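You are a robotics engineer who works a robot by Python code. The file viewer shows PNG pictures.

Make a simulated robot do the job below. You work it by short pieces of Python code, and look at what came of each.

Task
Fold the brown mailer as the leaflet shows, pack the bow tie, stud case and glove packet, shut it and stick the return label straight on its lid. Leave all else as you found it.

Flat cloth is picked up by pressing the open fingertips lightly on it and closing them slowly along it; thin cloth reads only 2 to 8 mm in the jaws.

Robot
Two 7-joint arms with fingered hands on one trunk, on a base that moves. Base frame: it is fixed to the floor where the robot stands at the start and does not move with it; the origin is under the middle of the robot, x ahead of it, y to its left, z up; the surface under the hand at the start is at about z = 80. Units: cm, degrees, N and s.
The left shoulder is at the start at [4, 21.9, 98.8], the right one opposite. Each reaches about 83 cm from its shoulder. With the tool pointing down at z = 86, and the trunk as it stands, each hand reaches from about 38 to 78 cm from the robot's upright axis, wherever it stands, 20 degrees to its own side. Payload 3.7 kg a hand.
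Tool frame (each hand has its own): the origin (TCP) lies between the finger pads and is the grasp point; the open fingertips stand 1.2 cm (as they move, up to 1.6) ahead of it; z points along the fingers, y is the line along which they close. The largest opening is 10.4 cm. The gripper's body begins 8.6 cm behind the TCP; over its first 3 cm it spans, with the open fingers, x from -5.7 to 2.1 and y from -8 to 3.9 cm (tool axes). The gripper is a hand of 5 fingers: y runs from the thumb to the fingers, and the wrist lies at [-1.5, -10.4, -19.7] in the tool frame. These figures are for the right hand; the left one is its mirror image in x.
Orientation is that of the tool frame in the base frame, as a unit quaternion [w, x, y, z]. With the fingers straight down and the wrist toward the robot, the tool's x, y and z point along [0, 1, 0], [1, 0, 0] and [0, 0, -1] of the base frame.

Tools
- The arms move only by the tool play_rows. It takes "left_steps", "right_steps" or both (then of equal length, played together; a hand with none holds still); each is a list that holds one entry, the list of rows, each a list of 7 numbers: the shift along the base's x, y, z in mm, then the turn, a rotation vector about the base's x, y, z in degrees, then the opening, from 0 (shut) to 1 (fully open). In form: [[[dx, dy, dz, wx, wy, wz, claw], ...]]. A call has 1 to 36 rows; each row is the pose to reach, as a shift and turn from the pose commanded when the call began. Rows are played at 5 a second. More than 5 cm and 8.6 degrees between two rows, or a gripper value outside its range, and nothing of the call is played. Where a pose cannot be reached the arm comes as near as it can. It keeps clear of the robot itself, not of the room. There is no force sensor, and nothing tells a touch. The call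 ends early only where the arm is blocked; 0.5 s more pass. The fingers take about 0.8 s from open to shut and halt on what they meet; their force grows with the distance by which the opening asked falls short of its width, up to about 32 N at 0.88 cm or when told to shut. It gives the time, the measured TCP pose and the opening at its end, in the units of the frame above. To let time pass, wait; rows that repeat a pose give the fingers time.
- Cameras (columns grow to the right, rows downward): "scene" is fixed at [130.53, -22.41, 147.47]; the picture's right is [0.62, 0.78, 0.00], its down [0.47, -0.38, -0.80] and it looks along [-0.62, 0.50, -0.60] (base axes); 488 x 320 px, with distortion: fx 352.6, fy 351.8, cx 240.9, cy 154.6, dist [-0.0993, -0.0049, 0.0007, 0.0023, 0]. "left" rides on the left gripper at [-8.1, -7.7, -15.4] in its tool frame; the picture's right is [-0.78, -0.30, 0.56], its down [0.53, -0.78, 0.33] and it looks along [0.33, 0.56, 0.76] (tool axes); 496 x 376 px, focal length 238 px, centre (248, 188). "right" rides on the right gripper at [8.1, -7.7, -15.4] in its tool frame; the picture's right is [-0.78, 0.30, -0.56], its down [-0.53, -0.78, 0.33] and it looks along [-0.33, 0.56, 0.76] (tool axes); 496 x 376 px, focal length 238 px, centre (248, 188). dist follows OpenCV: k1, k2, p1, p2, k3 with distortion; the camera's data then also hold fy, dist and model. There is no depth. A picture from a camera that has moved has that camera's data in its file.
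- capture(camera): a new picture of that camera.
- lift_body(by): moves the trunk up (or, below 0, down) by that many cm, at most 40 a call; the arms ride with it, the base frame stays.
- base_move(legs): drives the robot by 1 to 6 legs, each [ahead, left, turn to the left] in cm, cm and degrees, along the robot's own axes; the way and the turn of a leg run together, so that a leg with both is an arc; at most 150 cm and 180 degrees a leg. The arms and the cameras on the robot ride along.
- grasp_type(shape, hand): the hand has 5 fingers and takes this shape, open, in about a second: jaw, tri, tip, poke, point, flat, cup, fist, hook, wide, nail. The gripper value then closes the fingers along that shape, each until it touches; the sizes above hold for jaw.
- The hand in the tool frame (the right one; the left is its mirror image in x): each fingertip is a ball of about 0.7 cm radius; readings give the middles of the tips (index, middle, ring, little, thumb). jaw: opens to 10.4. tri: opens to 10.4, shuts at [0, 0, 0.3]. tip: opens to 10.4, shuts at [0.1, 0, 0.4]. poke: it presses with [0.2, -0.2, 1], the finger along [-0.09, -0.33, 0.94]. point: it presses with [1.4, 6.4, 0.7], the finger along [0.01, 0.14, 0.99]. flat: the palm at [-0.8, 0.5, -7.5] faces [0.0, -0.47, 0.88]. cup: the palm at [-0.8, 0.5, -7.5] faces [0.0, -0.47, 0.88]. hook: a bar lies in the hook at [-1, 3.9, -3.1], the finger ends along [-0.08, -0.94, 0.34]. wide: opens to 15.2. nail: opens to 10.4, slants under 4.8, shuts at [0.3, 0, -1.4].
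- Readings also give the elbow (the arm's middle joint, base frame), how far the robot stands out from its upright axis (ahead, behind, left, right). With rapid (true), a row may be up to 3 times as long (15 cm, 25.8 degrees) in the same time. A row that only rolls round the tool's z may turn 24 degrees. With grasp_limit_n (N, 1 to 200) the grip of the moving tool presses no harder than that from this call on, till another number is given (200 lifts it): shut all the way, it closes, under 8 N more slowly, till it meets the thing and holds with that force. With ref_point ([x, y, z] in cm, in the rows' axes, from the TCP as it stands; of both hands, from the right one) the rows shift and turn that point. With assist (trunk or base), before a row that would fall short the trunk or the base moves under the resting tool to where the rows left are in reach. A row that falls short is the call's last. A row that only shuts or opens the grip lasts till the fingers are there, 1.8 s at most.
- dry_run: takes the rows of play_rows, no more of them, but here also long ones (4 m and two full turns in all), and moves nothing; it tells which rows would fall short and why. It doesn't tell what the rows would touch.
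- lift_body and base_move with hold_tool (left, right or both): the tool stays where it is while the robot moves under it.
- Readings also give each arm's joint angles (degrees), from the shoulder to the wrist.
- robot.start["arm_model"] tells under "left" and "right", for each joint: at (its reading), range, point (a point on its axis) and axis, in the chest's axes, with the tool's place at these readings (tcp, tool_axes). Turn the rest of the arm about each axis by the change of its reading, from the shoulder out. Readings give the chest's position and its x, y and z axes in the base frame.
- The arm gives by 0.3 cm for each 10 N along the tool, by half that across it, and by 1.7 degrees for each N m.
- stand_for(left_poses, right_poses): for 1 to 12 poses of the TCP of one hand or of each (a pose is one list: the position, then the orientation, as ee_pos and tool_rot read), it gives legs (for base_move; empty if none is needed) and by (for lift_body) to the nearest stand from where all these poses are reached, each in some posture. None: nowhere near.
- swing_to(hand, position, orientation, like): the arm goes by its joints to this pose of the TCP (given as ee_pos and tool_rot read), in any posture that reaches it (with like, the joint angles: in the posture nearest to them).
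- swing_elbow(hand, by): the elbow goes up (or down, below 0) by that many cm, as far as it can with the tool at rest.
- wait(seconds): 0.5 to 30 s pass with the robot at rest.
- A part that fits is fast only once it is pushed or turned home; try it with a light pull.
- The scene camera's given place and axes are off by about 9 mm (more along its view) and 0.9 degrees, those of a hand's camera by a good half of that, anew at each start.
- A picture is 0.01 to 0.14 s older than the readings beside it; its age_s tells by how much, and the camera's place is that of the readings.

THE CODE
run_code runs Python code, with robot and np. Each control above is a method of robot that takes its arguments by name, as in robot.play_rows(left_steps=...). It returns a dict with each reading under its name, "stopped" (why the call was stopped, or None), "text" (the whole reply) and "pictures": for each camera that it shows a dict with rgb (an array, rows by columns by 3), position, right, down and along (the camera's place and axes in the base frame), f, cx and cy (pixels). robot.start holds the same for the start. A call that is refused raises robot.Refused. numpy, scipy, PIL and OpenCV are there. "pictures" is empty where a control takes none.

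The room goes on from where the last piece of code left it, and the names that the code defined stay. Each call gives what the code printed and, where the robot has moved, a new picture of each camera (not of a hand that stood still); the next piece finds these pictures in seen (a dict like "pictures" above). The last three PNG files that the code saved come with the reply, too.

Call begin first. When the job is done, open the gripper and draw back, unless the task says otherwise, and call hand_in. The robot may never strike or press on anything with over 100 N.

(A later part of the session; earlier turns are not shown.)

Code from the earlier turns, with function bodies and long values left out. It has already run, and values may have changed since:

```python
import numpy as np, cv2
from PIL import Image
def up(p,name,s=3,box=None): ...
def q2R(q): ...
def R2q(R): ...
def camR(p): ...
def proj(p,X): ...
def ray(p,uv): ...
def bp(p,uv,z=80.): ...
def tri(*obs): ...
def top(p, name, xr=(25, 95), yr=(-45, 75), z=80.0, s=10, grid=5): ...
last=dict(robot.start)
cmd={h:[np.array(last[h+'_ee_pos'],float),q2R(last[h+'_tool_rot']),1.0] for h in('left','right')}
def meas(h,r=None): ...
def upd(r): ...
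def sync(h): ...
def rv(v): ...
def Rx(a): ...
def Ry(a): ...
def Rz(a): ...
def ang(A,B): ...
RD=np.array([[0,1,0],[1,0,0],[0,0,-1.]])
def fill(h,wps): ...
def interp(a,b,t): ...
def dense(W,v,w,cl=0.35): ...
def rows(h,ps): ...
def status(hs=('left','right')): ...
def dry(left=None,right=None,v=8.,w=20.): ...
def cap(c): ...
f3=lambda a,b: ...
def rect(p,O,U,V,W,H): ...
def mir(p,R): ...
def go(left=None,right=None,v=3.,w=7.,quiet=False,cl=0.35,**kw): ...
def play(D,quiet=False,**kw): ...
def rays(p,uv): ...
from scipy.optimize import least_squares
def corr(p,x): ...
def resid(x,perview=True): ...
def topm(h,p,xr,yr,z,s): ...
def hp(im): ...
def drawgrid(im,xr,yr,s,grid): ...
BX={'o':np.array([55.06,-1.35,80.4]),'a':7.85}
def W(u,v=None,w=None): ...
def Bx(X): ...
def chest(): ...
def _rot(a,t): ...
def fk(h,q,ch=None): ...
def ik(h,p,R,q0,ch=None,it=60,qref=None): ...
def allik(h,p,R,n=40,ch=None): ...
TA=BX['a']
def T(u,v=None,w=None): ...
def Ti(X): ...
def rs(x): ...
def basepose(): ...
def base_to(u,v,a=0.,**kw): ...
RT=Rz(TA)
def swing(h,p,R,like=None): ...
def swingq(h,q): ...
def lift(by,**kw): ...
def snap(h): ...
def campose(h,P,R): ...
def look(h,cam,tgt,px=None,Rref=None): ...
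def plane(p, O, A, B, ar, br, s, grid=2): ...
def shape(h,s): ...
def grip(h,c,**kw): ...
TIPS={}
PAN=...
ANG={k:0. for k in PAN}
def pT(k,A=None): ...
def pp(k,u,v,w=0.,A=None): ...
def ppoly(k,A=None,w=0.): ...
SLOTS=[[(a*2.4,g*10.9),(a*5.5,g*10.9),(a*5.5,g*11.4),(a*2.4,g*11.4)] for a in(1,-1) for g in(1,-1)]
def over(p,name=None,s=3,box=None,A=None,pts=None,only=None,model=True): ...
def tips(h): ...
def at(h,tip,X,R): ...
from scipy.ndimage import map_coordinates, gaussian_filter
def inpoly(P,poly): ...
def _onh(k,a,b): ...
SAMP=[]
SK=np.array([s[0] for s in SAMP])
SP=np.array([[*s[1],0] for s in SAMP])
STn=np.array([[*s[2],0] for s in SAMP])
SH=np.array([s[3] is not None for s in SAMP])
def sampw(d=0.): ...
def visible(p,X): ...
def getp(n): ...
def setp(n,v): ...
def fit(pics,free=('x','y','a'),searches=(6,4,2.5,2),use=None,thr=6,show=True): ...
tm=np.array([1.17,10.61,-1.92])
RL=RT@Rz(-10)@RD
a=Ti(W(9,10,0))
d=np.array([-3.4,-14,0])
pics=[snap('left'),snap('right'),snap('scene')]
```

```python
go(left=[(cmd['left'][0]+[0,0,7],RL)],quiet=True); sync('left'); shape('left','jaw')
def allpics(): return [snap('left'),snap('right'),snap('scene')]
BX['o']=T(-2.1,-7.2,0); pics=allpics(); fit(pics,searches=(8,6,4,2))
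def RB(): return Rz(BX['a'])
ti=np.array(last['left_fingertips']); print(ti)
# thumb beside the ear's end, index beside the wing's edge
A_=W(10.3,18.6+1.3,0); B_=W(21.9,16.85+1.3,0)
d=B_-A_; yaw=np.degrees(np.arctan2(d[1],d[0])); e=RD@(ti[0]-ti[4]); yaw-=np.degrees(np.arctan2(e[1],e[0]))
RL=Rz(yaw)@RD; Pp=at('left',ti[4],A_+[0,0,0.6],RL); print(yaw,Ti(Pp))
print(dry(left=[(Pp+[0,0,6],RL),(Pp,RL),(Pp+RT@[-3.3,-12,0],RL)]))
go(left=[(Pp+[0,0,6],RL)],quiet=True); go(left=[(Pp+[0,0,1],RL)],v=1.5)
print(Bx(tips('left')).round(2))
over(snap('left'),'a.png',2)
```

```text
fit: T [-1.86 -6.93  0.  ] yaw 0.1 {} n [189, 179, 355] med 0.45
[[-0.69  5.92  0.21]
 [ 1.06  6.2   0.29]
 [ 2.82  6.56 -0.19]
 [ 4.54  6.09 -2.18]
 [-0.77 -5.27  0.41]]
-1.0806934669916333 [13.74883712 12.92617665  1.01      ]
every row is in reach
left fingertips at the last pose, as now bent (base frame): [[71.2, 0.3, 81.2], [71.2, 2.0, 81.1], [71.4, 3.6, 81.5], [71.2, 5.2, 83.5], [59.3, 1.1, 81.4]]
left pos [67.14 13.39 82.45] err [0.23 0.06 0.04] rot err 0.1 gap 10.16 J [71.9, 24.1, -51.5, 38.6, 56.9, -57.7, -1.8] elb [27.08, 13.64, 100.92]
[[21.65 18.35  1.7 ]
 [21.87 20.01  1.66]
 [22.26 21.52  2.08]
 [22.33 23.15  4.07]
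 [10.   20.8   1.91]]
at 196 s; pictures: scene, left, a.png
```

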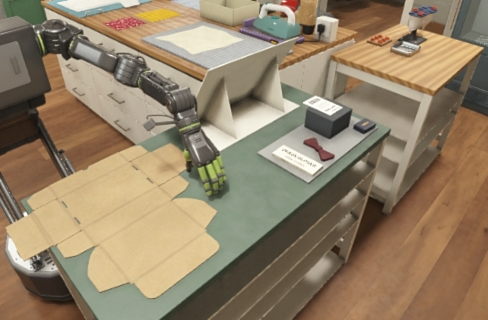

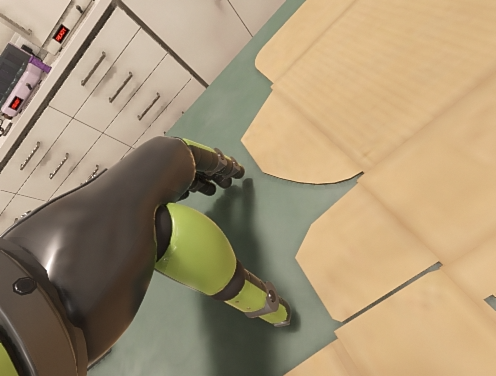

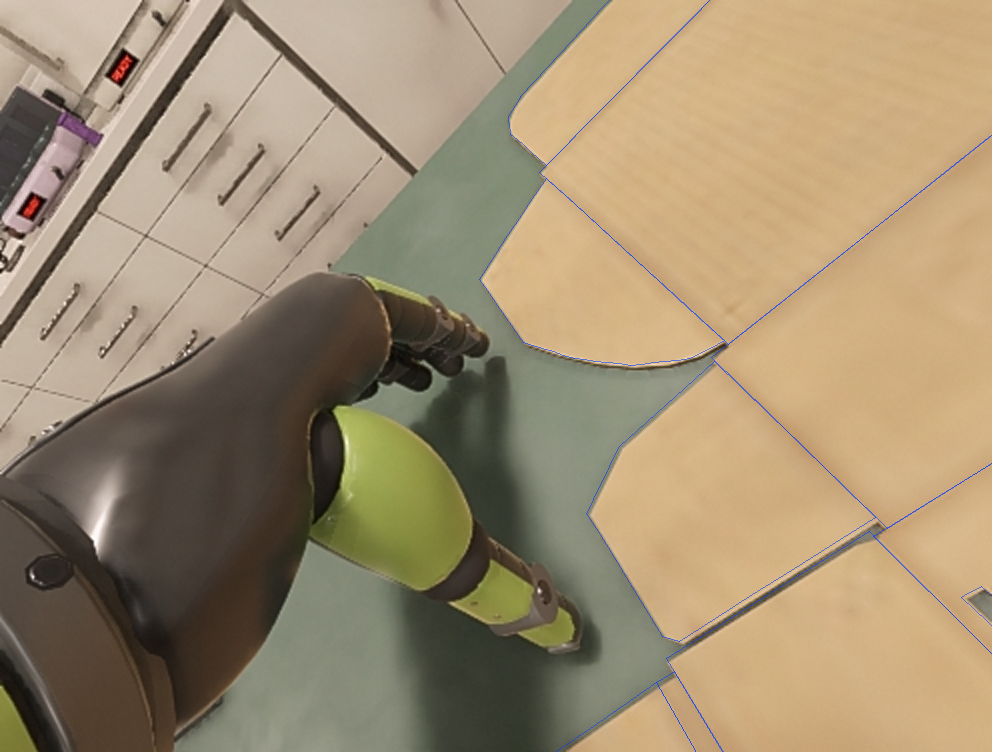

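```python
def shape(h,s):
    r=upd(robot.grasp_type(shape=s,hand=h)); cmd[h][2]=1.0; upd(robot.wait(seconds=1.0))
ti=np.array(last['left_fingertips']); print(ti)
A_=W(10.8,18.6+1.0,0); B_=W(22.4,16.85+1.0,0)
d=B_-A_; yaw=np.degrees(np.arctan2(d[1],d[0])); e=RD@(ti[0]-ti[4]); yaw-=np.degrees(np.arctan2(e[1],e[0]))
RL=Rz(yaw)@Ry(-0.5)@Rx(2)@RD; Pp=at('left',ti[4],A_+[0,0,0.5],RL)
go(left=[(Pp+[0,0,1],RL)],quiet=True)
for z in (0.1,-0.05):
    go(left=[(Pp+[0,0,z],RL)],quiet=True); print((meas('left')[0]-cmd['left'][0]).round(2),Bx(tips('left'))[[0,1,4]].round(2).tolist())
go(left=[(Pp+RT@[-1.3,-5,-0.05],RL)],v=0.7)
BX['o']=BX['o']+RT@[-1.2,-4.5,0]; pics=allpics(); fit(pics,searches=(10,8,6,4,2))
print(Bx(tips('left'))[[0,1,4]].round(2).tolist())
over(pics[2],'a.png',3,(0,100,280,320))
```

```text
[[-0.58  5.96  0.36]
 [ 1.09  5.91  0.4 ]
 [ 2.64  6.06 -0.03]
 [ 4.26  5.88 -2.02]
 [ 0.01 -5.93  0.13]]
[0.11 0.05 0.08] [[22.68, 17.84, 0.52], [22.81, 19.5, 0.53], [10.91, 19.65, 0.69]]
[0.12 0.05 0.15] [[22.69, 17.84, 0.44], [22.81, 19.5, 0.45], [10.92, 19.65, 0.61]]
left pos [67.5   7.46 81.1 ] err [ 0.01 -0.05  0.07] rot err 0.2 gap 9.35 J [70.8, 21.7, -58.7, 46.8, 49.3, -58.3, 15.9] elb [27.79, 11.88, 99.92]
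fit: T [ -3.06 -11.09   0.  ] yaw -0.2 {} n [80, 183, 331] med 0.31
[[22.33, 17.0, 0.54], [22.51, 18.73, 0.37], [10.69, 18.7, 0.6]]
at 202 s; pictures: scene, left, a.png
```

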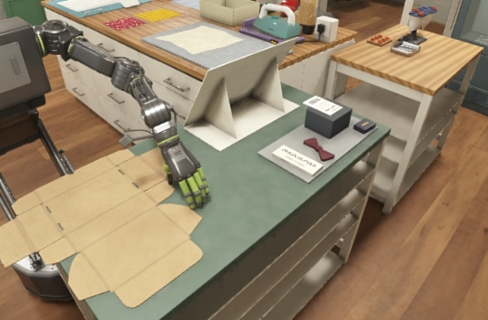

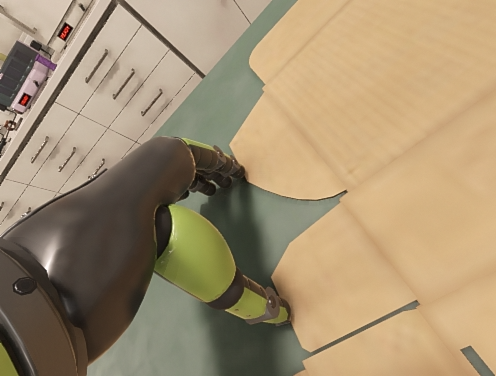

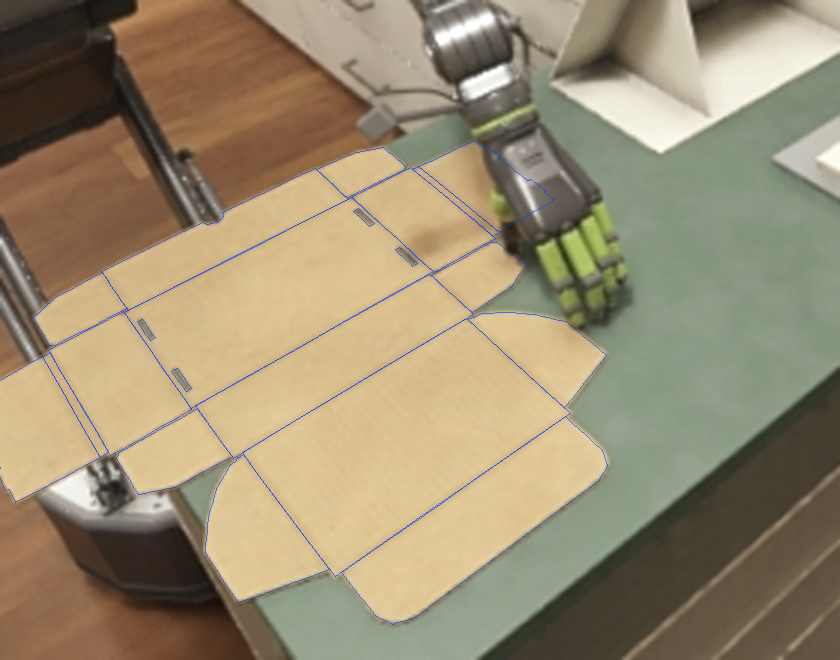

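```python
go(left=[(cmd['left'][0]+RT@[-2.4,-7,0],RL)],v=0.8)
go(left=[(cmd['left'][0]+RT@[0,1.5,0.3],RL),(cmd['left'][0]+RT@[-2,2,10],RL)],v=2,quiet=True)
BX['o']=BX['o']+RT@[-2.3,-7,0]; pics=allpics(); fit(pics,searches=(10,8,6,4,2)); fit(pics,('x','y','a','SR','F'))
over(pics[1],'a.png',2)
```

```text
left pos [66.11  0.15 81.13] err [ 0.04 -0.1   0.1 ] rot err 0.5 gap 9.68 J [68.7, 19.3, -60.4, 57.5, 42.0, -63.6, 28.8] elb [27.76, 10.8, 98.5]
fit: T [ -6.8  -15.85   0.  ] yaw -5.6 {} n [110, 221, 300] med 0.28
fit: T [ -6.8  -15.85   0.  ] yaw -5.6 {'SR': (-0.5, 0.7), 'F': (1.1, 0.5)} n [110, 222, 300] med 0.26
at 209 s; pictures: scene, left, a.png
```

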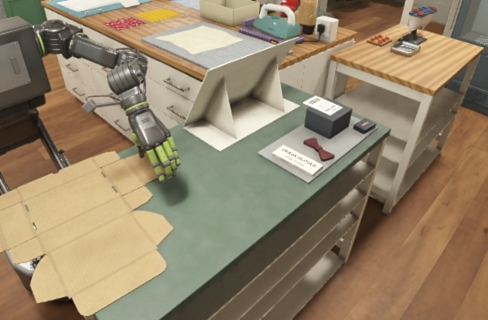

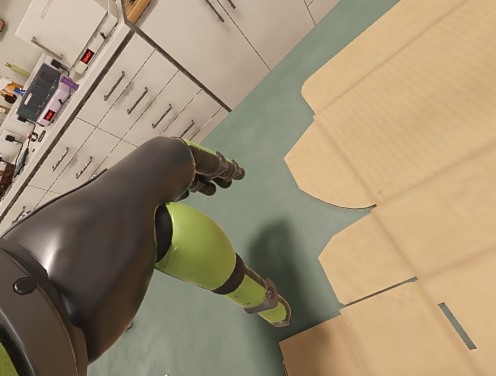

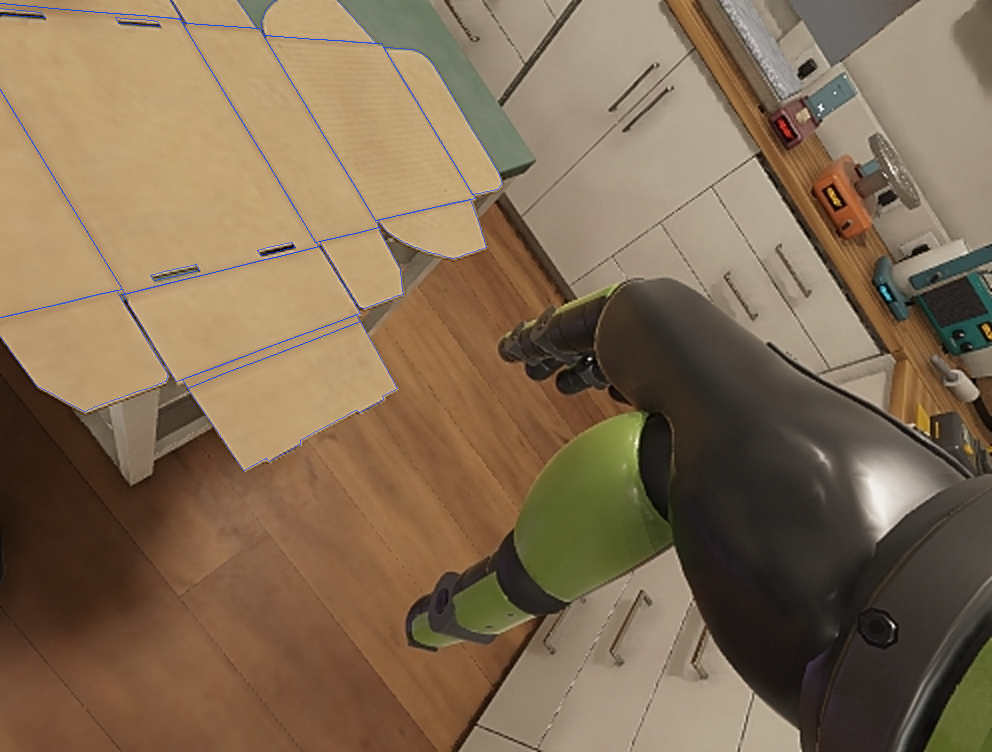

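```python
ANG['SR']=0;ANG['F']=0
TIPS[('flat',1)]=np.array([[1.2,9.6,-2.38],[-1.15,10.6,-1.92],[-3.2,9.75,-2.43],[-5.4,7.1,-3.1],[4.85,5.4,-4.6]])
TIPS[('jaw',0)]=np.array([[0.5,0.6,0.45],[-1.06,0.5,0.3],[-2.68,0.5,0.03],[-4.19,0.8,-1.27],[-0.1,-0.5,0.25]])
def tipsof(h,sh,c=1):
    if sh=='jaw': t=TIPS['jaw',0]*(1-c)+TIPS['jaw',1]*c
    elif sh in('tip','tri'):
        t=TIPS['tip',0].copy(); j=TIPS['jaw',0]*(1-c)+TIPS['jaw',1]*c
        t[0]=j[0]*[0.5,1,1]; t[4]=j[4]
        if sh=='tri': t[0]=j[0]; t[1]=j[1]
    elif sh=='nail':
        t=TIPS['nail',0.3].copy(); t[0,1]=0.65+5.2*c; t[4,1]=-0.75-5.2*c
    else: t=TIPS[sh,1].copy()
    return t*([-1,1,1] if h=='left' else 1)
MCP=np.array([[0.9,3.0,-8.2],[-1.1,3.2,-8.1],[-3.1,2.8,-8.4],[-4.8,2.0,-9.2]])
def two(A,B,l1,l2,side):
    d=B-A; L=np.linalg.norm(d); e=d/L
    if L>=l1+l2: return A+d*l1/(l1+l2)
    a=(l1*l1-l2*l2+L*L)/(2*L); n=side-(side@e)*e; n/=np.linalg.norm(n); return A+a*e+np.sqrt(max(l1*l1-a*a,0))*n
def handsph(h,t):
    t=np.array(t,float)*([-1,1,1] if h=='left' else 1); S=[];N=[]
    def seg(a,b,r0,r1,name):
        n=int(np.linalg.norm(b-a)/0.6)+2
        for s in np.linspace(0,1,n): S.append([*(a+(b-a)*s),r0+(r1-r0)*s]); N.append(name)
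    for i,nm in enumerate(('idx','mid','ring','lit')):
        l1,l2=((4.8,4.5),(5.0,4.8),(4.8,4.6),(4.1,3.9))[i]
        P=two(MCP[i],t[i],l1,l2,np.array([0,1,0.3])); seg(MCP[i],P,1.0,1.0,nm+'1'); seg(P,t[i],1.0,0.7,nm+'2')
        seg(MCP[i],np.array([-1.5+(MCP[i,0]+1.9)*0.6,-4,-12.8]),1.3,1.9,'palm')
    B=np.array([0.3,-2.6,-9.8]); P=two(B,t[4],4.6,6.0,np.array([0,-1,0.2])); seg(B,P,1.7,1.3,'th1'); seg(P,t[4],1.1,0.7,'th2')
    seg(np.array([-1.5,-6.6,-14.8]),np.array([-1.5,-10.4,-19.7]),3.4,3.6,'wrist')
    S.append([8.5,-8.3,-16.2,2.8]); N.append('cam'); seg(np.array([8.5,-8.3,-16.2]),np.array([-1.5,-8,-16.5]),0.6,0.6,'rod')
    S=np.array(S)
    if h=='left': S[:,0]*=-1
    return S,np.array(N)
def body(h,P,R,t,q=None,ch=None):
    S,N=handsph(h,t); X=S[:,:3]@R.T+P; r=S[:,3]
    if q is not None:
        pts=fk(h,q,ch)[2]; e=pts[3]; w=P+R@np.array([1.5 if h=='left' else -1.5,-10.4,-19.7]); s=np.linspace(0,1,12)[:,None]
        X=np.vstack([X,w+(e-w)*s,e+(pts[1]-e)*s]); r=np.r_[r,[4.2]*12,[4.8]*12]; N=np.r_[N,['fore']*12,['upper']*12]
    return X,r,N
def dpoly(xl,poly):
    poly=np.array(poly,float); d=np.full(len(xl),1e9)
    for a,b in zip(poly,np.roll(poly,-1,0)):
        s=np.clip((xl[:,:2]-a)@(b-a)/((b-a)@(b-a)),0,1); d=np.minimum(d,np.linalg.norm(xl[:,:2]-a-s[:,None]*(b-a),axis=1))
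    d[inpoly(xl[:,:2],poly)]=0; return np.hypot(d,xl[:,2]+0.1)-0.1
def dbox(X,lo,hi): 
    d=np.maximum(np.array(lo)-X,X-np.array(hi)); return np.linalg.norm(np.maximum(d,0),axis=1)+np.minimum(d.max(1),0)
def clear(b,A=None,lim=0.8):
    X,r,N=b; out={}; Xb=Bx(X); Xt=Ti(X); D={}
    for k in PAN:
        R,t=pT(k,A); D[k]=dpoly((Xb-t)@R,PAN[k][3])
    D['table']=dbox(Xt,(-16.7,-26.5,-80),(37,89,-0.2)); D['counter']=dbox(Xt,(-150,49,-80),(-17,120,10))
    e1=np.array([15.3,0,26.3])/30.4; e3=np.cross(e1,[0,1,0]); Y=Xt-[-13.8,28,0]
    D['LEAFLET']=np.minimum(dbox(np.c_[Y@e1,Y[:,1],Y@e3],(0,0,-0.3),(31,42.5,0.3)),dbox(Xt,(-13.6,28,-1),(5.7,70.5,0.4)))-1.0
    for k,d in D.items():
        i=np.argmin(d-r)
        if d[i]-r[i]<lim: out[k]=(str(N[i]),round(float(d[i]-r[i]),1))
    return out
def mutual(a,b):
    D=np.linalg.norm(a[0][:,None]-b[0][None],axis=-1)-a[1][:,None]-b[1][None]; i,j=np.unravel_index(D.argmin(),D.shape); return str(a[2][i]),str(b[2][j]),round(float(D[i,j]),1)
def chat(u,v,a=0.,z=None):
    X=T(u,v,0); X[2]=z or last['chest position'][2]; return X,Rz(TA+a)
QREF=np.array([65,35,-55,90,65,-55,30.])
def check(steps,ch=None,lim=0.8,q0=None):
    # steps: dicts with 'left'/'right': (P,R,shape,claw), 'A': angles
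    q={h:np.array((q0 or {}).get(h,last[h+'_joint angles']),float) for h in('left','right')}
    for i,s in enumerate(steps):
        A=dict(ANG); A.update(s.get('A',{})); B={}; msg=''
        for h in('left','right'):
            if h in s:
                P,R,sh,c=s[h]; q[h],e=ik(h,P,R,q[h],ch,qref=QREF,it=45); B[h]=body(h,P,R,tipsof(h,sh,c),q[h],ch)
                msg+=f" {h[0].upper()} {'IK!%.1f '%e if e>0.2 else ''}{q[h].round().astype(int).tolist()} {clear(B[h],A,lim)}"
        if len(B)==2: msg+=f" M{mutual(B['left'],B['right'])}"
        print(i,s.get('A',''),msg)
def wallpt(k,flat,th,r=0.7,side=-1,A=None):
    A=dict(A or ANG); A[k]=th
    return pp(k,flat[0],flat[1],-0.2-r if side<0 else r,A)
RL=RB()@Rz(-50)@RD; PLh=at('left',tipsof('left','jaw',0)[0],W(1.0,4.5,0.7),RL)
RR=RB()@Ry(-18)@RD; tmR=tipsof('right','flat')[1]
st=[{'left':(PLh,RL,'jaw',0),'right':(at('right',tmR,wallpt('F',(-13.3,-4.5),th),RR),RR,'flat',1),'A':{'F':th}} for th in (0,30,60,90,120,140)]
check(st,chat(-68,-12))
```

```text
0 {'F': 0}  L [70, 13, -63, 56, 73, -62, -21] {'base': ('idx2', 0.0), 'table': ('idx2', 0.2)} R [32, 25, -79, 126, -19, -102, 80] {'F': ('mid2', -0.8)} M('cam', 'idx1', 14.8)
1 {'F': 30}  L [70, 13, -63, 56, 73, -62, -21] {'base': ('idx2', 0.0), 'table': ('idx2', 0.2)} R [37, 24, -78, 129, -15, -106, 79] {'F': ('mid2', -0.1)} M('cam', 'idx1', 12.4)
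2 {'F': 60}  L [70, 13, -63, 56, 73, -62, -21] {'base': ('idx2', 0.0), 'table': ('idx2', 0.2)} R [41, 24, -76, 129, -9, -107, 78] {'F': ('mid2', 0.0)} M('cam', 'idx1', 9.9)
3 {'F': 90}  L [70, 13, -63, 56, 73, -62, -21] {'base': ('idx2', 0.0), 'table': ('idx2', 0.2)} R [45, 24, -73, 127, -4, -105, 77] {'F': ('mid2', -0.0)} M('cam', 'idx1', 8.4)
4 {'F': 120}  L [70, 13, -63, 56, 73, -62, -21] {'base': ('idx2', 0.0), 'table': ('idx2', 0.2)} R [46, 25, -71, 122, -2, -100, 76] {'F': ('mid2', -0.0)} M('idx1', 'idx2', 8.2)
5 {'F': 140}  L [70, 13, -63, 56, 73, -62, -21] {'base': ('idx2', 0.0), 'F': ('th2', 0.5), 'table': ('idx2', 0.2)} R [46, 25, -71, 118, -2, -96, 76] {'F': ('mid2', -0.0)} M('idx1', 'idx2', 6.8)
at 209 s; pictures: none, as the robot has not moved
```

```python
RR=RB()@Rz(15)@Ry(-16)@RD
st=[{'left':(PLh,RL,'jaw',0),'right':(at('right',tmR,wallpt('F',(-13.3,-5.5),th),RR),RR,'flat',1),'A':{'F':th}} for th in (0,60,120,140)]
check(st,chat(-68,-14,0,100))
go(left=[(T(-2,-3,26),RT@Rz(-30)@Ry(-10)@RD)],right=[(T(-16,-34,26),RT@Rz(15)@Ry(-16)@RD)],quiet=True)
base_to(-68,-14); lift(100-last['chest position'][2])
shape('right','flat'); grip('left',0)
print(last['right_fingertips'],last['left_fingertips'])
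pics=allpics(); fit(pics)
```

```text
0 {'F': 0}  L [77, 16, -60, 60, 76, -71, -18] {'base': ('idx2', 0.0), 'table': ('idx2', 0.2)} R [42, 33, -70, 142, 3, -100, 68] {'F': ('mid2', -0.8)} M('cam', 'idx1', 15.9)
1 {'F': 60}  L [77, 16, -60, 60, 76, -71, -18] {'base': ('idx2', 0.0), 'table': ('idx2', 0.2)} R [55, 32, -66, 141, 18, -104, 70] {'F': ('mid2', 0.0)} M('cam', 'idx1', 11.4)
2 {'F': 120}  L [77, 16, -60, 60, 76, -71, -18] {'base': ('idx2', 0.0), 'table': ('idx2', 0.2)} R [58, 34, -63, 131, 23, -94, 65] {'F': ('mid2', -0.0)} M('idx1', 'idx2', 9.4)
3 {'F': 140}  L [77, 16, -60, 60, 76, -71, -18] {'base': ('idx2', 0.0), 'F': ('th2', 0.5), 'table': ('idx2', 0.2)} R [57, 34, -63, 128, 22, -91, 64] {'F': ('mid2', -0.0)} M('idx1', 'idx2', 8.0)
base [-68.5 -13.8   0. ] -0.1 None {}
chest [-10.42, -24.45, 100.01] None {}
[[1.09, 9.26, -2.06], [-1.15, 10.34, -1.47], [-3.22, 9.77, -2.44], [-5.52, 7.59, -3.62], [4.13, 5.63, -4.73]] [[-0.65, 5.49, 0.4], [1.13, 0.25, 0.34], [2.71, 0.37, -0.03], [4.4, 0.96, -1.24], [0.0, -2.01, 0.21]]
fit: T [ -6.95 -15.84   0.  ] yaw -5.6 {} n [293, 340, 318] med 0.25
at 225 s; pictures: scene, right, left
```

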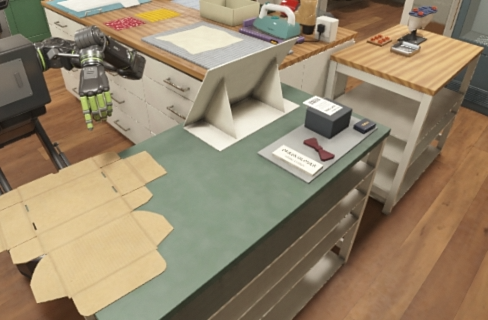

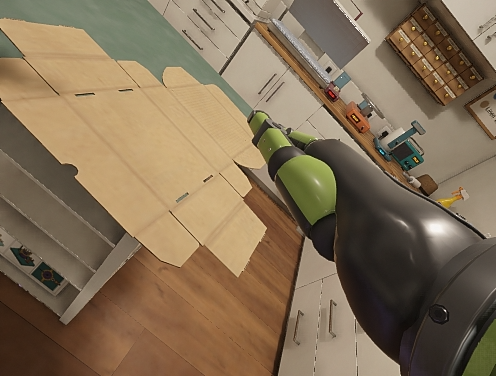

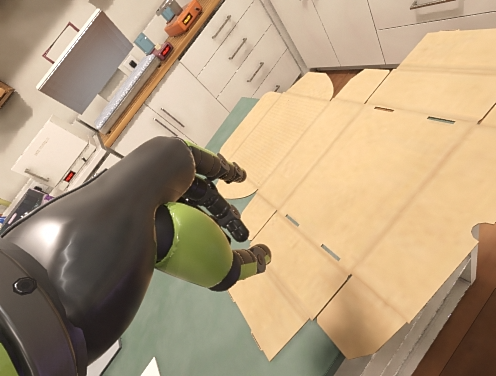

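```python
def grip(h,c,cl=0.2,**kw): return go(**{h:[(None,None,c),(None,None,c)]},quiet=True,cl=cl,**kw)
grip('left',1,cl=0.5); grip('left',0.1,cl=0.15); print(last['left_fingertips'],last['left_finger_gap'])
base_to(-73,-14)
pics=allpics(); fit(pics)
RL=RB()@Rz(-45)@Ry(-8)@RD; tl=np.array(last['left_fingertips']); PLh=at('left',tl[1],W(2.0,5.5,0.7),RL)
print(Bx(PLh+tl@RL.T).round(2))
RR=RB()@Rz(10)@Ry(-16)@RD; tmR=np.array(last['right_fingertips'][1]); print(tmR)
pre=at('right',tmR,W(-17.5,-6,-2.0),RR)
print(dry(left=[(PLh+[0,0,8],RL),(PLh+[0,0,1],RL)],right=[(pre+[0,0,10],RR),(pre,RR)]))
```

```text
[[-0.57, 1.25, 0.5], [1.1, 1.2, 0.4], [2.76, 1.24, -0.04], [4.29, 1.47, -1.24], [-0.01, -1.12, 0.35]] 0.94
base [-72.6 -13.9   0. ] -0.2 None {}
fit: T [ -6.96 -15.87   0.  ] yaw -5.5 {} n [283, 339, 318] med 0.26
[[ 0.85  4.29  0.73]
 [ 2.    5.5   0.7 ]
 [ 3.16  6.69  1.14]
 [ 4.28  7.73  2.36]
 [-0.55  6.53  0.45]]
[-1.15 10.34 -1.47]
right hand would fall short: row 2, 3 (row 2: joint 4 at its end (1 is at the shoulder); short by 1.1 cm and 1.0 degrees; another posture of the arm reaches the last pose; with assist the robot looks for a place from which the rows are in reach)
left fingertips at the last pose, as now bent (base frame): [[51.0, -13.8, 82.2], [52.1, -12.5, 82.2], [53.3, -11.3, 82.6], [54.3, -10.2, 83.8], [49.5, -11.6, 81.9]]
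right fingertips at the last pose, as now bent (base frame): [[31.4, -22.9, 78.7], [33.0, -24.8, 78.4], [32.7, -27.0, 79.1], [30.8, -29.7, 79.7], [26.6, -20.8, 80.2]]
at 240 s; pictures: scene, right, left
```

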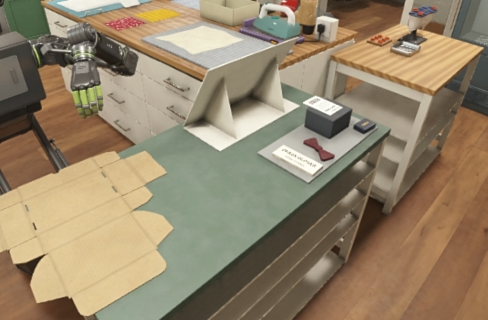

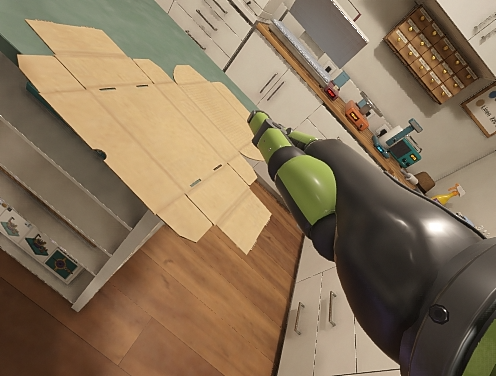

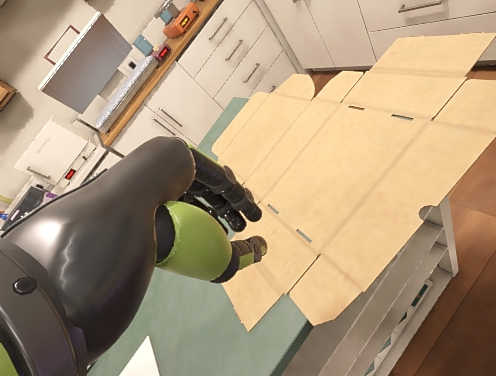

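```python
RL=RB()@Rz(-45)@Ry(-1)@RD; PLh=at('left',tl[1],W(2.0,5.5,0.72),RL)
RR=RB()@Rz(5)@Ry(-10)@RD
pre=at('right',tmR,W(-16.5,-5,-2.0),RR)
print(dry(left=[(PLh+[0,0,8],RL),(PLh+[0,0,1],RL)],right=[(pre+[0,0,10],RR),(pre,RR)])[:300])
ok=go(left=[(PLh+[0,0,8],RL),(PLh+[0,0,1],RL)],right=[(pre+[0,0,10],RR),(pre,RR)])
if ok:
    go(left=[(PLh+[0,0,-0.3],RL)],v=0.5)
    print(Bx(tips('left')).round(2)); print(Bx(tips('right')).round(2))
    go(right=[(at('right',tmR,W(-13.2,-5,-2.0),RR),RR)],v=1.5)
    pics=allpics(); fit(pics); over(pics[0],'a.png',2)
```

```text
every row is in reach
left fingertips at the last pose, as now bent (base frame): [[51.0, -13.8, 82.2], [52.1, -12.5, 82.2], [53.3, -11.3, 82.6], [54.5, -10.3, 83.8], [49.5, -11.6, 82.2]]
right fingertips at the last pose, as now bent (base frame): [[32.6, -21.7, 78.8], [33.9, -23.7, 78.4], [33.6, -
left pos [ 50.3  -12.31  82.53] err [-0.18  0.12  0.03] rot err 0.2 gap 0.93 J [78.3, 9.4, -52.9, 47.3, 70.3, -70.7, -21.7] elb [16.18, 4.79, 94.95]
right pos [ 24.13 -23.88  75.06] err [ 0.07 -0.07 -0.1 ] rot err 0.2 gap 0.0 J [86.5, 23.7, -104.7, 133.4, 33.1, -99.0, 111.7] elb [22.59, -53.33, 98.17]
left pos [ 50.37 -12.34  81.5 ] err [-0.11  0.09  0.3 ] rot err 0.1 gap 0.93 J [77.3, 9.2, -52.9, 46.8, 70.0, -69.7, -22.3] elb [16.1, 4.78, 95.03]
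[[ 0.74  4.39  0.74]
 [ 1.89  5.6   0.72]
 [ 3.09  6.75  1.16]
 [ 4.32  7.68  2.36]
 [-0.57  6.72  0.76]]
[[-17.83  -2.92  -1.69]
 [-16.47  -5.05  -2.07]
 [-17.01  -7.17  -1.21]
 [-19.15  -9.67  -0.41]
 [-22.12  -0.24   0.31]]
right pos [ 27.15 -23.65  75.15] err [-0.21  0.02 -0.01] rot err 0.3 gap 0.0 J [87.0, 25.9, -103.6, 128.4, 33.5, -93.5, 106.9] elb [22.26, -54.48, 98.31]
fit: T [ -6.66 -15.88   0.  ] yaw -5.0 {} n [159, 159, 303] med 0.27
at 245 s; pictures: scene, right, left, a.png
```

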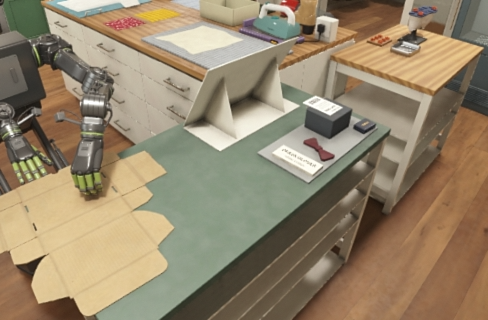

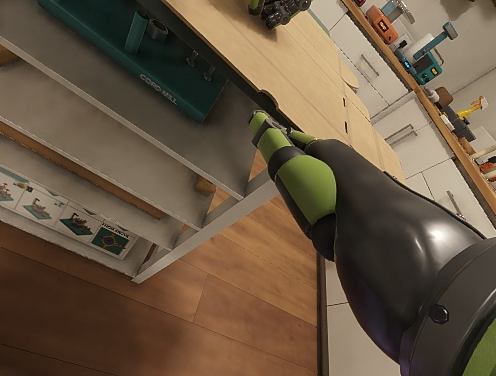

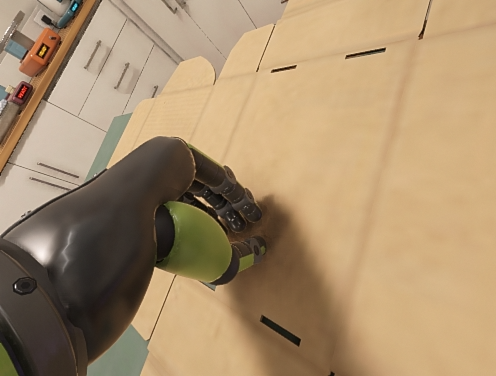

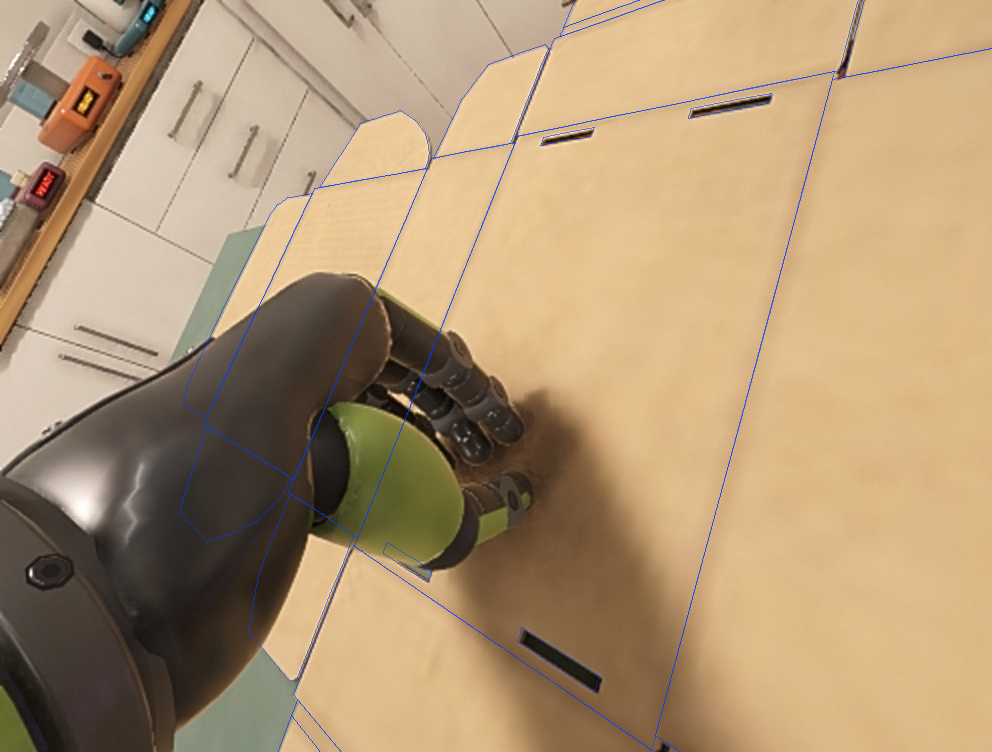

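```python
def arcF(ths,rad=13.3,v=-5): return [(at('right',tmR,wallpt('F',(-rad,v),th),RR),RR) for th in ths]
go(right=arcF(range(-5,96,10)),v=2)
ANG['F']=95; pics=allpics(); fit(pics,('x','y','a','F'),searches=(8,5,3,2)); print(Bx(tips('right'))[1].round(2),last['right_fingertips'][1])
I1=over(pics[2],None,3,(0,100,250,300))
go(right=[(cmd['right'][0]+RB()@[-7,0,1],RR)],v=2)
pics=allpics()
I2=over(pics[2],None,3,(0,100,250,300))
Image.fromarray(np.hstack([I1,I2])).save('a.png')
```

```text
right pos [ 33.   -23.55  83.13] err [-0.11 -0.06  0.23] rot err 0.3 gap 0.0 J [96.3, 28.9, -95.3, 120.2, 46.7, -87.8, 94.2] elb [21.75, -55.8, 103.39]
fit: T [ -7.19 -15.95   0.  ] yaw -3.6 {'F': (98.5, 0.8)} n [58, 68, 133] med 0.48
[-7.1  -4.66  6.88] [-1.11, 10.88, -2.34]
right pos [ 26.09 -24.11  83.84] err [-0.04 -0.1  -0.06] rot err 0.3 gap 0.0 J [97.2, 26.9, -93.4, 132.6, 49.4, -98.3, 103.9] elb [22.12, -55.25, 103.65]
at 249 s; pictures: scene, right, a.png
```

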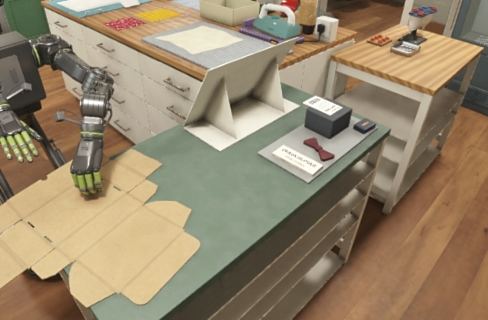

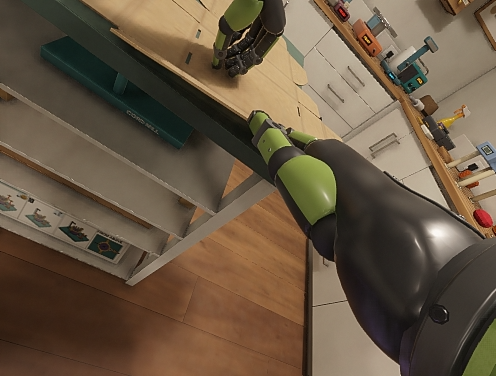

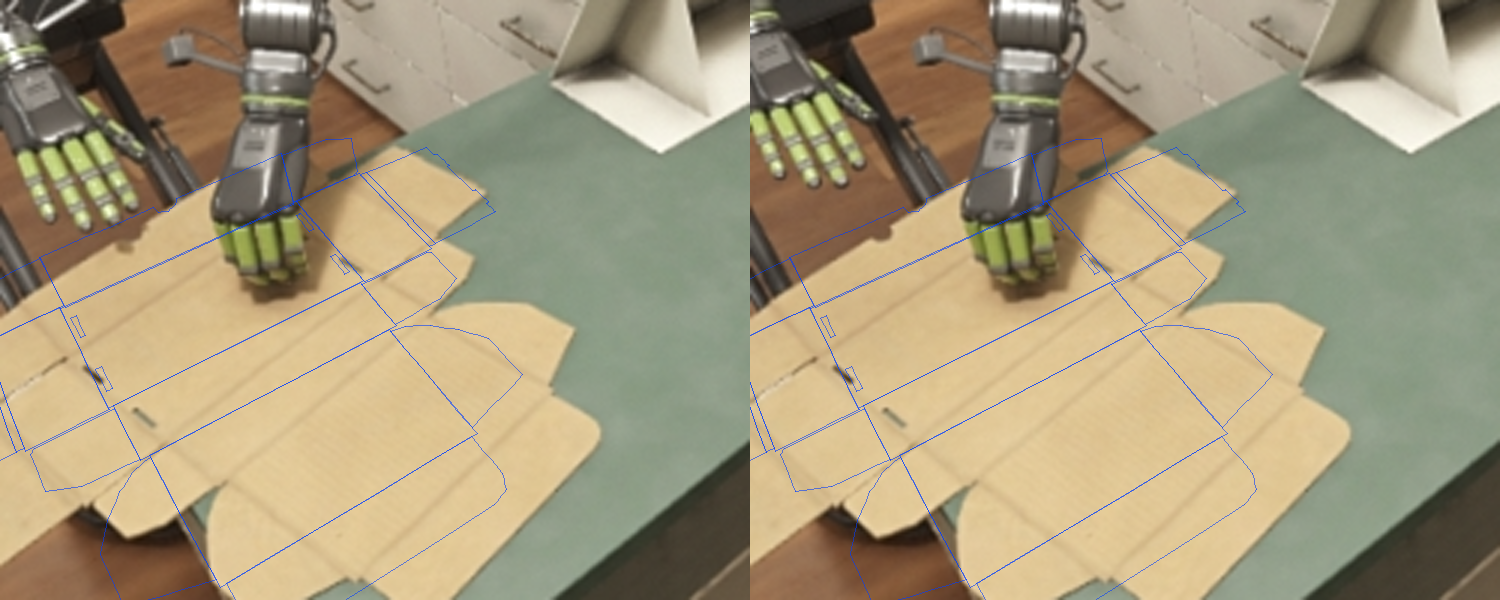

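```python
def pfit(obs,free,show=True):
    # obs: (pic, panel, (u,v), pixel)
    x0=np.array([getp(n) for n in free],float)
    def rs(x):
        for n,v in zip(free,x): setp(n,v)
        return np.concatenate([proj(p,pp(k,*f)[None])[0]-np.array(px) for p,k,f,px in obs]+[(x-x0)*0.01])
    s=least_squares(rs,x0)
    if show: print('pfit T',Ti(BX['o']).round(2),'yaw %.1f'%(BX['a']-TA),{n:round(float(getp(n)),1) for n in free if n not in('x','y','z','a')},s.fun[:-len(free)].round(1))
g=lambda a,b:((a-750-1)/3,(b-1)/3+100)
ANG['F']=5
pfit([(pics[2],'wL',(26.5,16.85),g(1324,328)),(pics[2],'eBL',(12.8,18.6),g(1224,257)),(pics[2],'IL',(6.95,26.45),g(1236,190)),(pics[2],'base',(3.95,-11.15),g(894,417)),(pics[2],'base',(-3.95,-11.15),g(844,374))],('x','y','a'))
fit(pics,('x','y','a','F'),searches=(8,5,3,2)); fit(pics,('x','y','a','F','eFL','eFR','SR','SL','B'),searches=(3,2))
over(pics[0],'a.png',2);over(pics[1],'b.png',3,(50,0,350,200))
```

```text
pfit T [ -3.51 -16.11   0.  ] yaw 11.4 {} [ 0.   0.1 -0.1 -0.1 -0.1  0.4  0.3 -0.1 -0.2 -0.1]
fit: T [ -3.49 -16.3    0.  ] yaw 11.3 {'F': (73.2, 0.2)} n [224, 133, 323] med 0.38
fit: T [ -3.48 -16.31   0.  ] yaw 11.3 {'F': (73.4, 0.2), 'eFL': (0.8, 1.7), 'eFR': (-2.5, 1.3), 'SR': (-0.8, 0.3), 'SL': (0.4, 0.5), 'B': (0.0, 0.1)} n [223, 130, 323] med 0.32
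at 249 s; pictures: a.png, b.png
```

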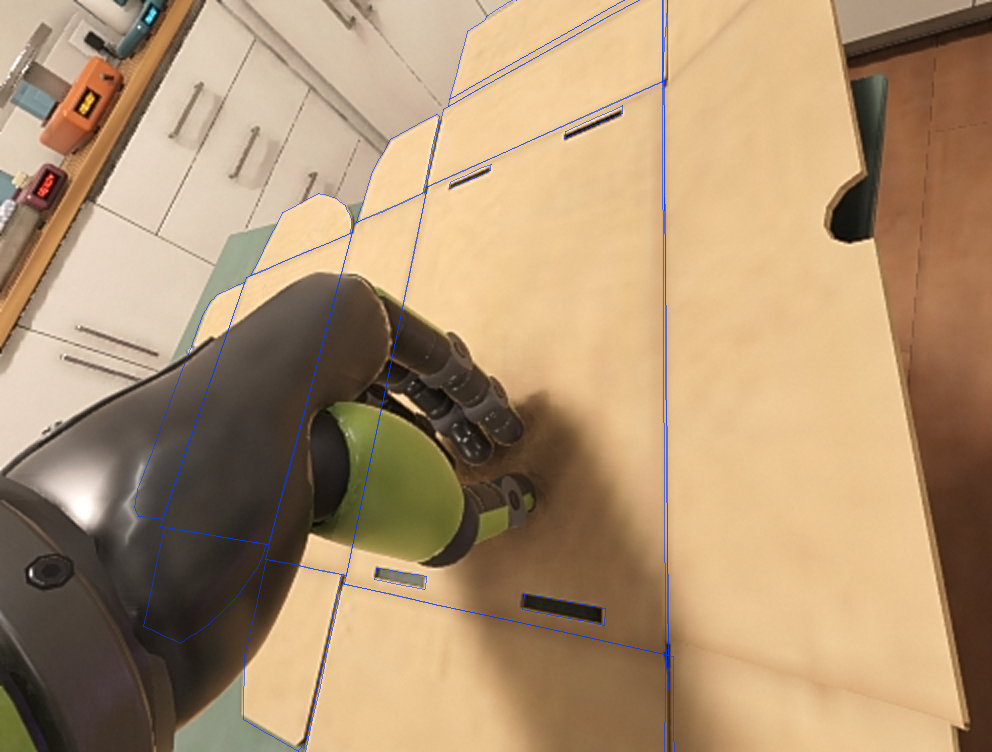

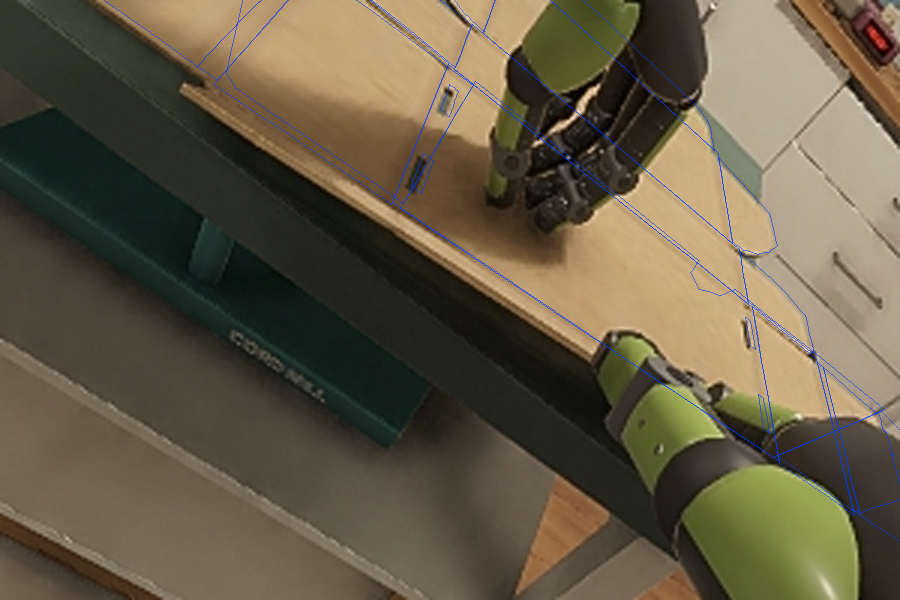

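```python
for k in ANG: ANG[k]=0.
ANG['F']=25
f2=lambda a,b:((a-.5)/2,(b-.5)/2)
pfit([(pics[0],'F',(-14.6,11.45),f2(966,726)),(pics[0],'F',(-14.6,-1.05),f2(863,174)),(pics[0],'F',(-14.6,1.05),f2(874,238))],('F',))
fit(pics,('x','y','a','F'),searches=(3,2))
over(pics[2],'a.png',3,(0,100,250,320))
```

```text
pfit T [ -3.48 -16.31   0.  ] yaw 11.3 {'F': 29.5} [ 4.2  0.3  0.7 -6.7  1.6 -5.7]
fit: T [ -3.45 -16.21   0.  ] yaw 11.1 {'F': (29.1, 0.3)} n [186, 163, 304] med 0.34
at 249 s; pictures: a.png
```

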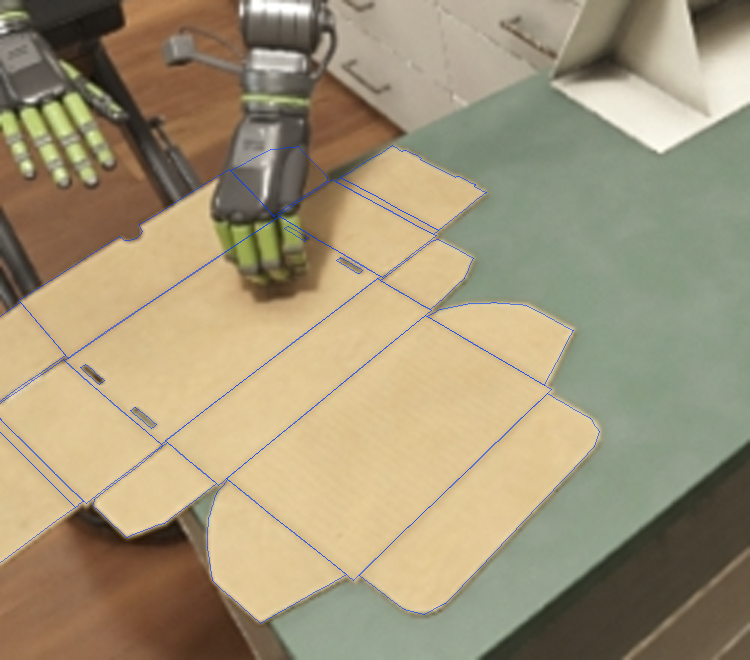

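```python
go(left=[(cmd['left'][0]+[0,0,4],None)],quiet=True); sync('left'); grip('left',1)
tl=np.array(last['left_fingertips']); print(tl)
RL=RB()@Rz(-72)@Ry(-1)@RD; PLh=W(1.8,0.5,1.08)
RR=RB()@Rz(-3)@Ry(-14)@RD; tmR=np.array(last['right_fingertips'][1])
def arcF(ths,rad=12.8,v=-1.5): return [(at('right',tmR,wallpt('F',(-rad,v),th),RR),RR) for th in ths]
check([{'left':(PLh,RL,'jaw',1),'right':(*arcF([th])[0],'flat',1),'A':{'F':th}} for th in (29,60,100,130)])
```

```text
[[-0.63  5.68  0.32]
 [ 1.12  5.91  0.37]
 [ 2.81  6.02  0.03]
 [ 4.33  5.38 -1.86]
 [ 0.04 -5.99  0.15]]
0 {'F': 29}  L IK!3.0 [83, -3, -54, 23, 77, -66, -43] {'base': ('mid2', 0.1), 'table': ('mid2', 0.3)} R [56, 32, -65, 125, 20, -92, 65] {'F': ('mid2', -0.9)} M('cam', 'idx1', 10.7)
1 {'F': 60}  L IK!3.2 [89, -11, -50, 3, 79, -65, -54] {'base': ('mid2', 0.1), 'table': ('mid2', 0.3)} R [61, 30, -64, 122, 25, -92, 64] {'F': ('mid2', -0.5)} M('upper', 'cam', 7.4)
2 {'F': 100}  L IK!3.0 [83, -3, -53, 23, 77, -66, -43] {'base': ('mid2', 0.1), 'table': ('mid2', 0.3)} R [65, 28, -64, 114, 27, -88, 62] {'F': ('mid2', -0.2)} M('cam', 'idx1', 6.0)
3 {'F': 130}  L IK!3.2 [89, -11, -50, 3, 79, -65, -54] {'base': ('mid2', 0.1), 'table': ('mid2', 0.3)} R [65, 26, -65, 108, 27, -84, 60] {'F': ('mid2', 0.1)} M('th1', 'idx2', 5.1)
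at 253 s; pictures: scene, left
```

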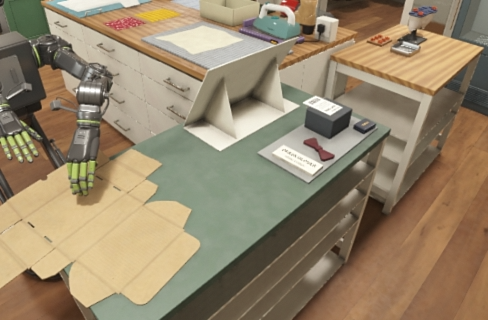

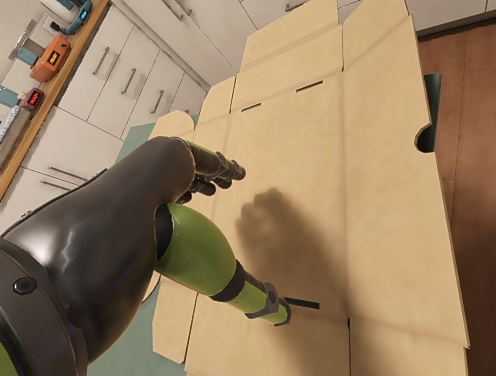

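```python
go(left=[(cmd['left'][0]+[-4,0,6],None)],right=[(cmd['right'][0]+[0,0,5],None)],quiet=True)
base_to(-66,-19)
pics=allpics(); fit(pics,('x','y','a','F'),searches=(4,3,2))
RL=RB()@Rz(-68)@Ry(-1)@RD; PLh=W(1.8,0.5,1.08); RR=RB()@Rz(-5)@Ry(-10)@RD
check([{'left':(PLh,RL,'jaw',1),'right':(*arcF([th])[0],'flat',1),'A':{'F':th}} for th in (10,60,130)])
pre=arcF([0],rad=15.5)[0][0]+[0,0,1.5]
ok=go(left=[(PLh+[0,0,8],RL),(PLh+[0,0,1],RL)],right=[(pre+[0,0,8],RR),(pre,RR)])
if ok:
    go(left=[(PLh+[0,0,-0.6],RL)],v=0.5)
    print(Bx(tips('left')).round(2)); print(Bx(tips('right')).round(2)); print(last['right_fingertips'])
```

```text
base [-66.5 -18.8   0. ] -0.2 None {}
fit: T [ -3.35 -16.09   0.  ] yaw 11.1 {'F': (26.3, 0.3)} n [216, 211, 305] med 0.36
0 {'F': 10}  L [78, 13, -58, 53, 78, -70, -25] {'base': ('mid2', 0.1), 'B': ('ring2', 0.8), 'table': ('mid2', 0.3)} R [58, 20, -72, 129, 19, -108, 76] {'F': ('mid2', -0.8), 'table': ('mid2', 0.0)} M('cam', 'idx1', 11.5)
1 {'F': 60}  L [78, 13, -58, 53, 78, -70, -25] {'base': ('mid2', 0.1), 'B': ('ring2', 0.8), 'table': ('mid2', 0.3)} R [66, 19, -70, 126, 27, -108, 76] {'F': ('mid2', -0.5)} M('cam', 'idx1', 7.2)
2 {'F': 130}  L [78, 13, -58, 53, 78, -70, -25] {'base': ('mid2', 0.1), 'B': ('ring2', 0.8), 'table': ('mid2', 0.3)} R [69, 18, -69, 113, 29, -99, 71] {'F': ('mid2', 0.1)} M('th1', 'idx2', 4.7)
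left pos [ 55.42 -16.5   82.51] err [-0.06  0.19  0.03] rot err 0.5 gap 10.32 J [77.6, 11.7, -52.4, 52.2, 73.6, -73.8, -25.3] elb [22.83, 1.88, 93.77]
right pos [ 30.16 -25.53  77.74] err [ 0.17 -0.02 -0.03] rot err 0.1 gap 0.0 J [91.5, 21.7, -101.3, 134.5, 38.5, -96.4, 108.1] elb [30.08, -56.02, 100.21]
left pos [ 55.57 -16.59  81.24] err [0.09 0.1  0.36] rot err 0.6 gap 10.31 J [75.9, 12.2, -52.3, 53.3, 73.0, -72.4, -25.4] elb [22.63, 2.11, 93.02]
[[ 3.5  -4.93  0.67]
 [ 5.21 -4.48  0.62]
 [ 6.81 -3.93  0.97]
 [ 7.81 -2.84  2.79]
 [-0.33  6.11  0.53]]
[[-16.21   0.55   0.98]
 [-15.42  -1.76   0.54]
 [-16.24  -3.8    1.34]
 [-18.77  -5.92   2.2 ]
 [-20.04   3.76   2.88]]
[[1.15, 9.33, -2.08], [-1.08, 10.22, -1.48], [-3.19, 9.74, -2.37], [-5.52, 7.59, -3.62], [4.01, 5.63, -4.68]]
at 259 s; pictures: scene, right, left
```

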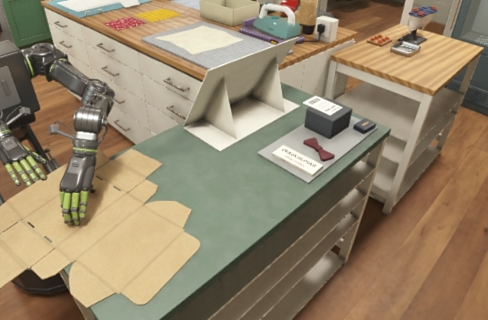

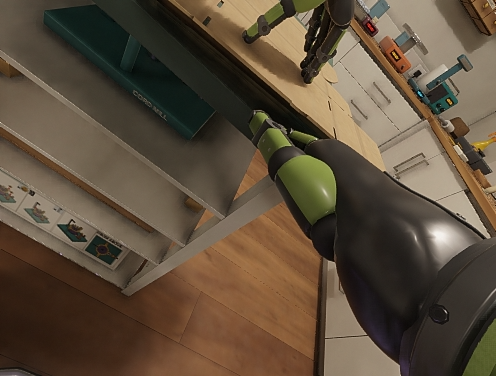

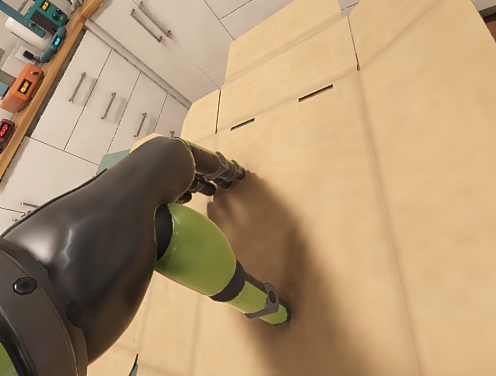

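```python
go(right=[(at('right',tmR,W(-12.6,-1.5,0.7),RR),RR)]+arcF(range(20,71,10),12.6),v=1.2)
ANG['F']=72; pics=allpics(); fit(pics,('x','y','a'),searches=(8,5,3,2),use=[k for k in PAN if 'F' not in k]); fit(pics,('F',),searches=(10,8,5,3,2))
print(Bx(tips('right'))[1].round(2),last['right_fingertips'][1]); status(['left'])
over(pics[2],'a.png',3,(0,100,250,320))
```

```text
right pos [ 35.26 -23.8   81.35] err [ 0.07 -0.07 -0.24] rot err 0.7 gap 0.0 J [94.9, 22.5, -96.4, 124.2, 45.0, -89.7, 98.5] elb [30.09, -56.91, 102.41]
fit: T [ -2.77 -16.29   0.  ] yaw 13.6 {} n [83, 80, 260] med 0.44
fit: T [ -2.77 -16.29   0.  ] yaw 13.6 {'F': (74.7, 0.5)} n [96, 102, 311] med 0.50
[-10.69  -1.13   4.21] [-1.32, 10.11, -1.62]
left pos [ 55.59 -16.69  81.39] err [ 0.11 -0.    0.51] rot err 0.4 gap 9.28 J [76.2, 11.7, -52.6, 52.3, 72.9, -72.6, -25.8] elb [22.74, 1.74, 93.73]
at 262 s; pictures: scene, right, left, a.png
```

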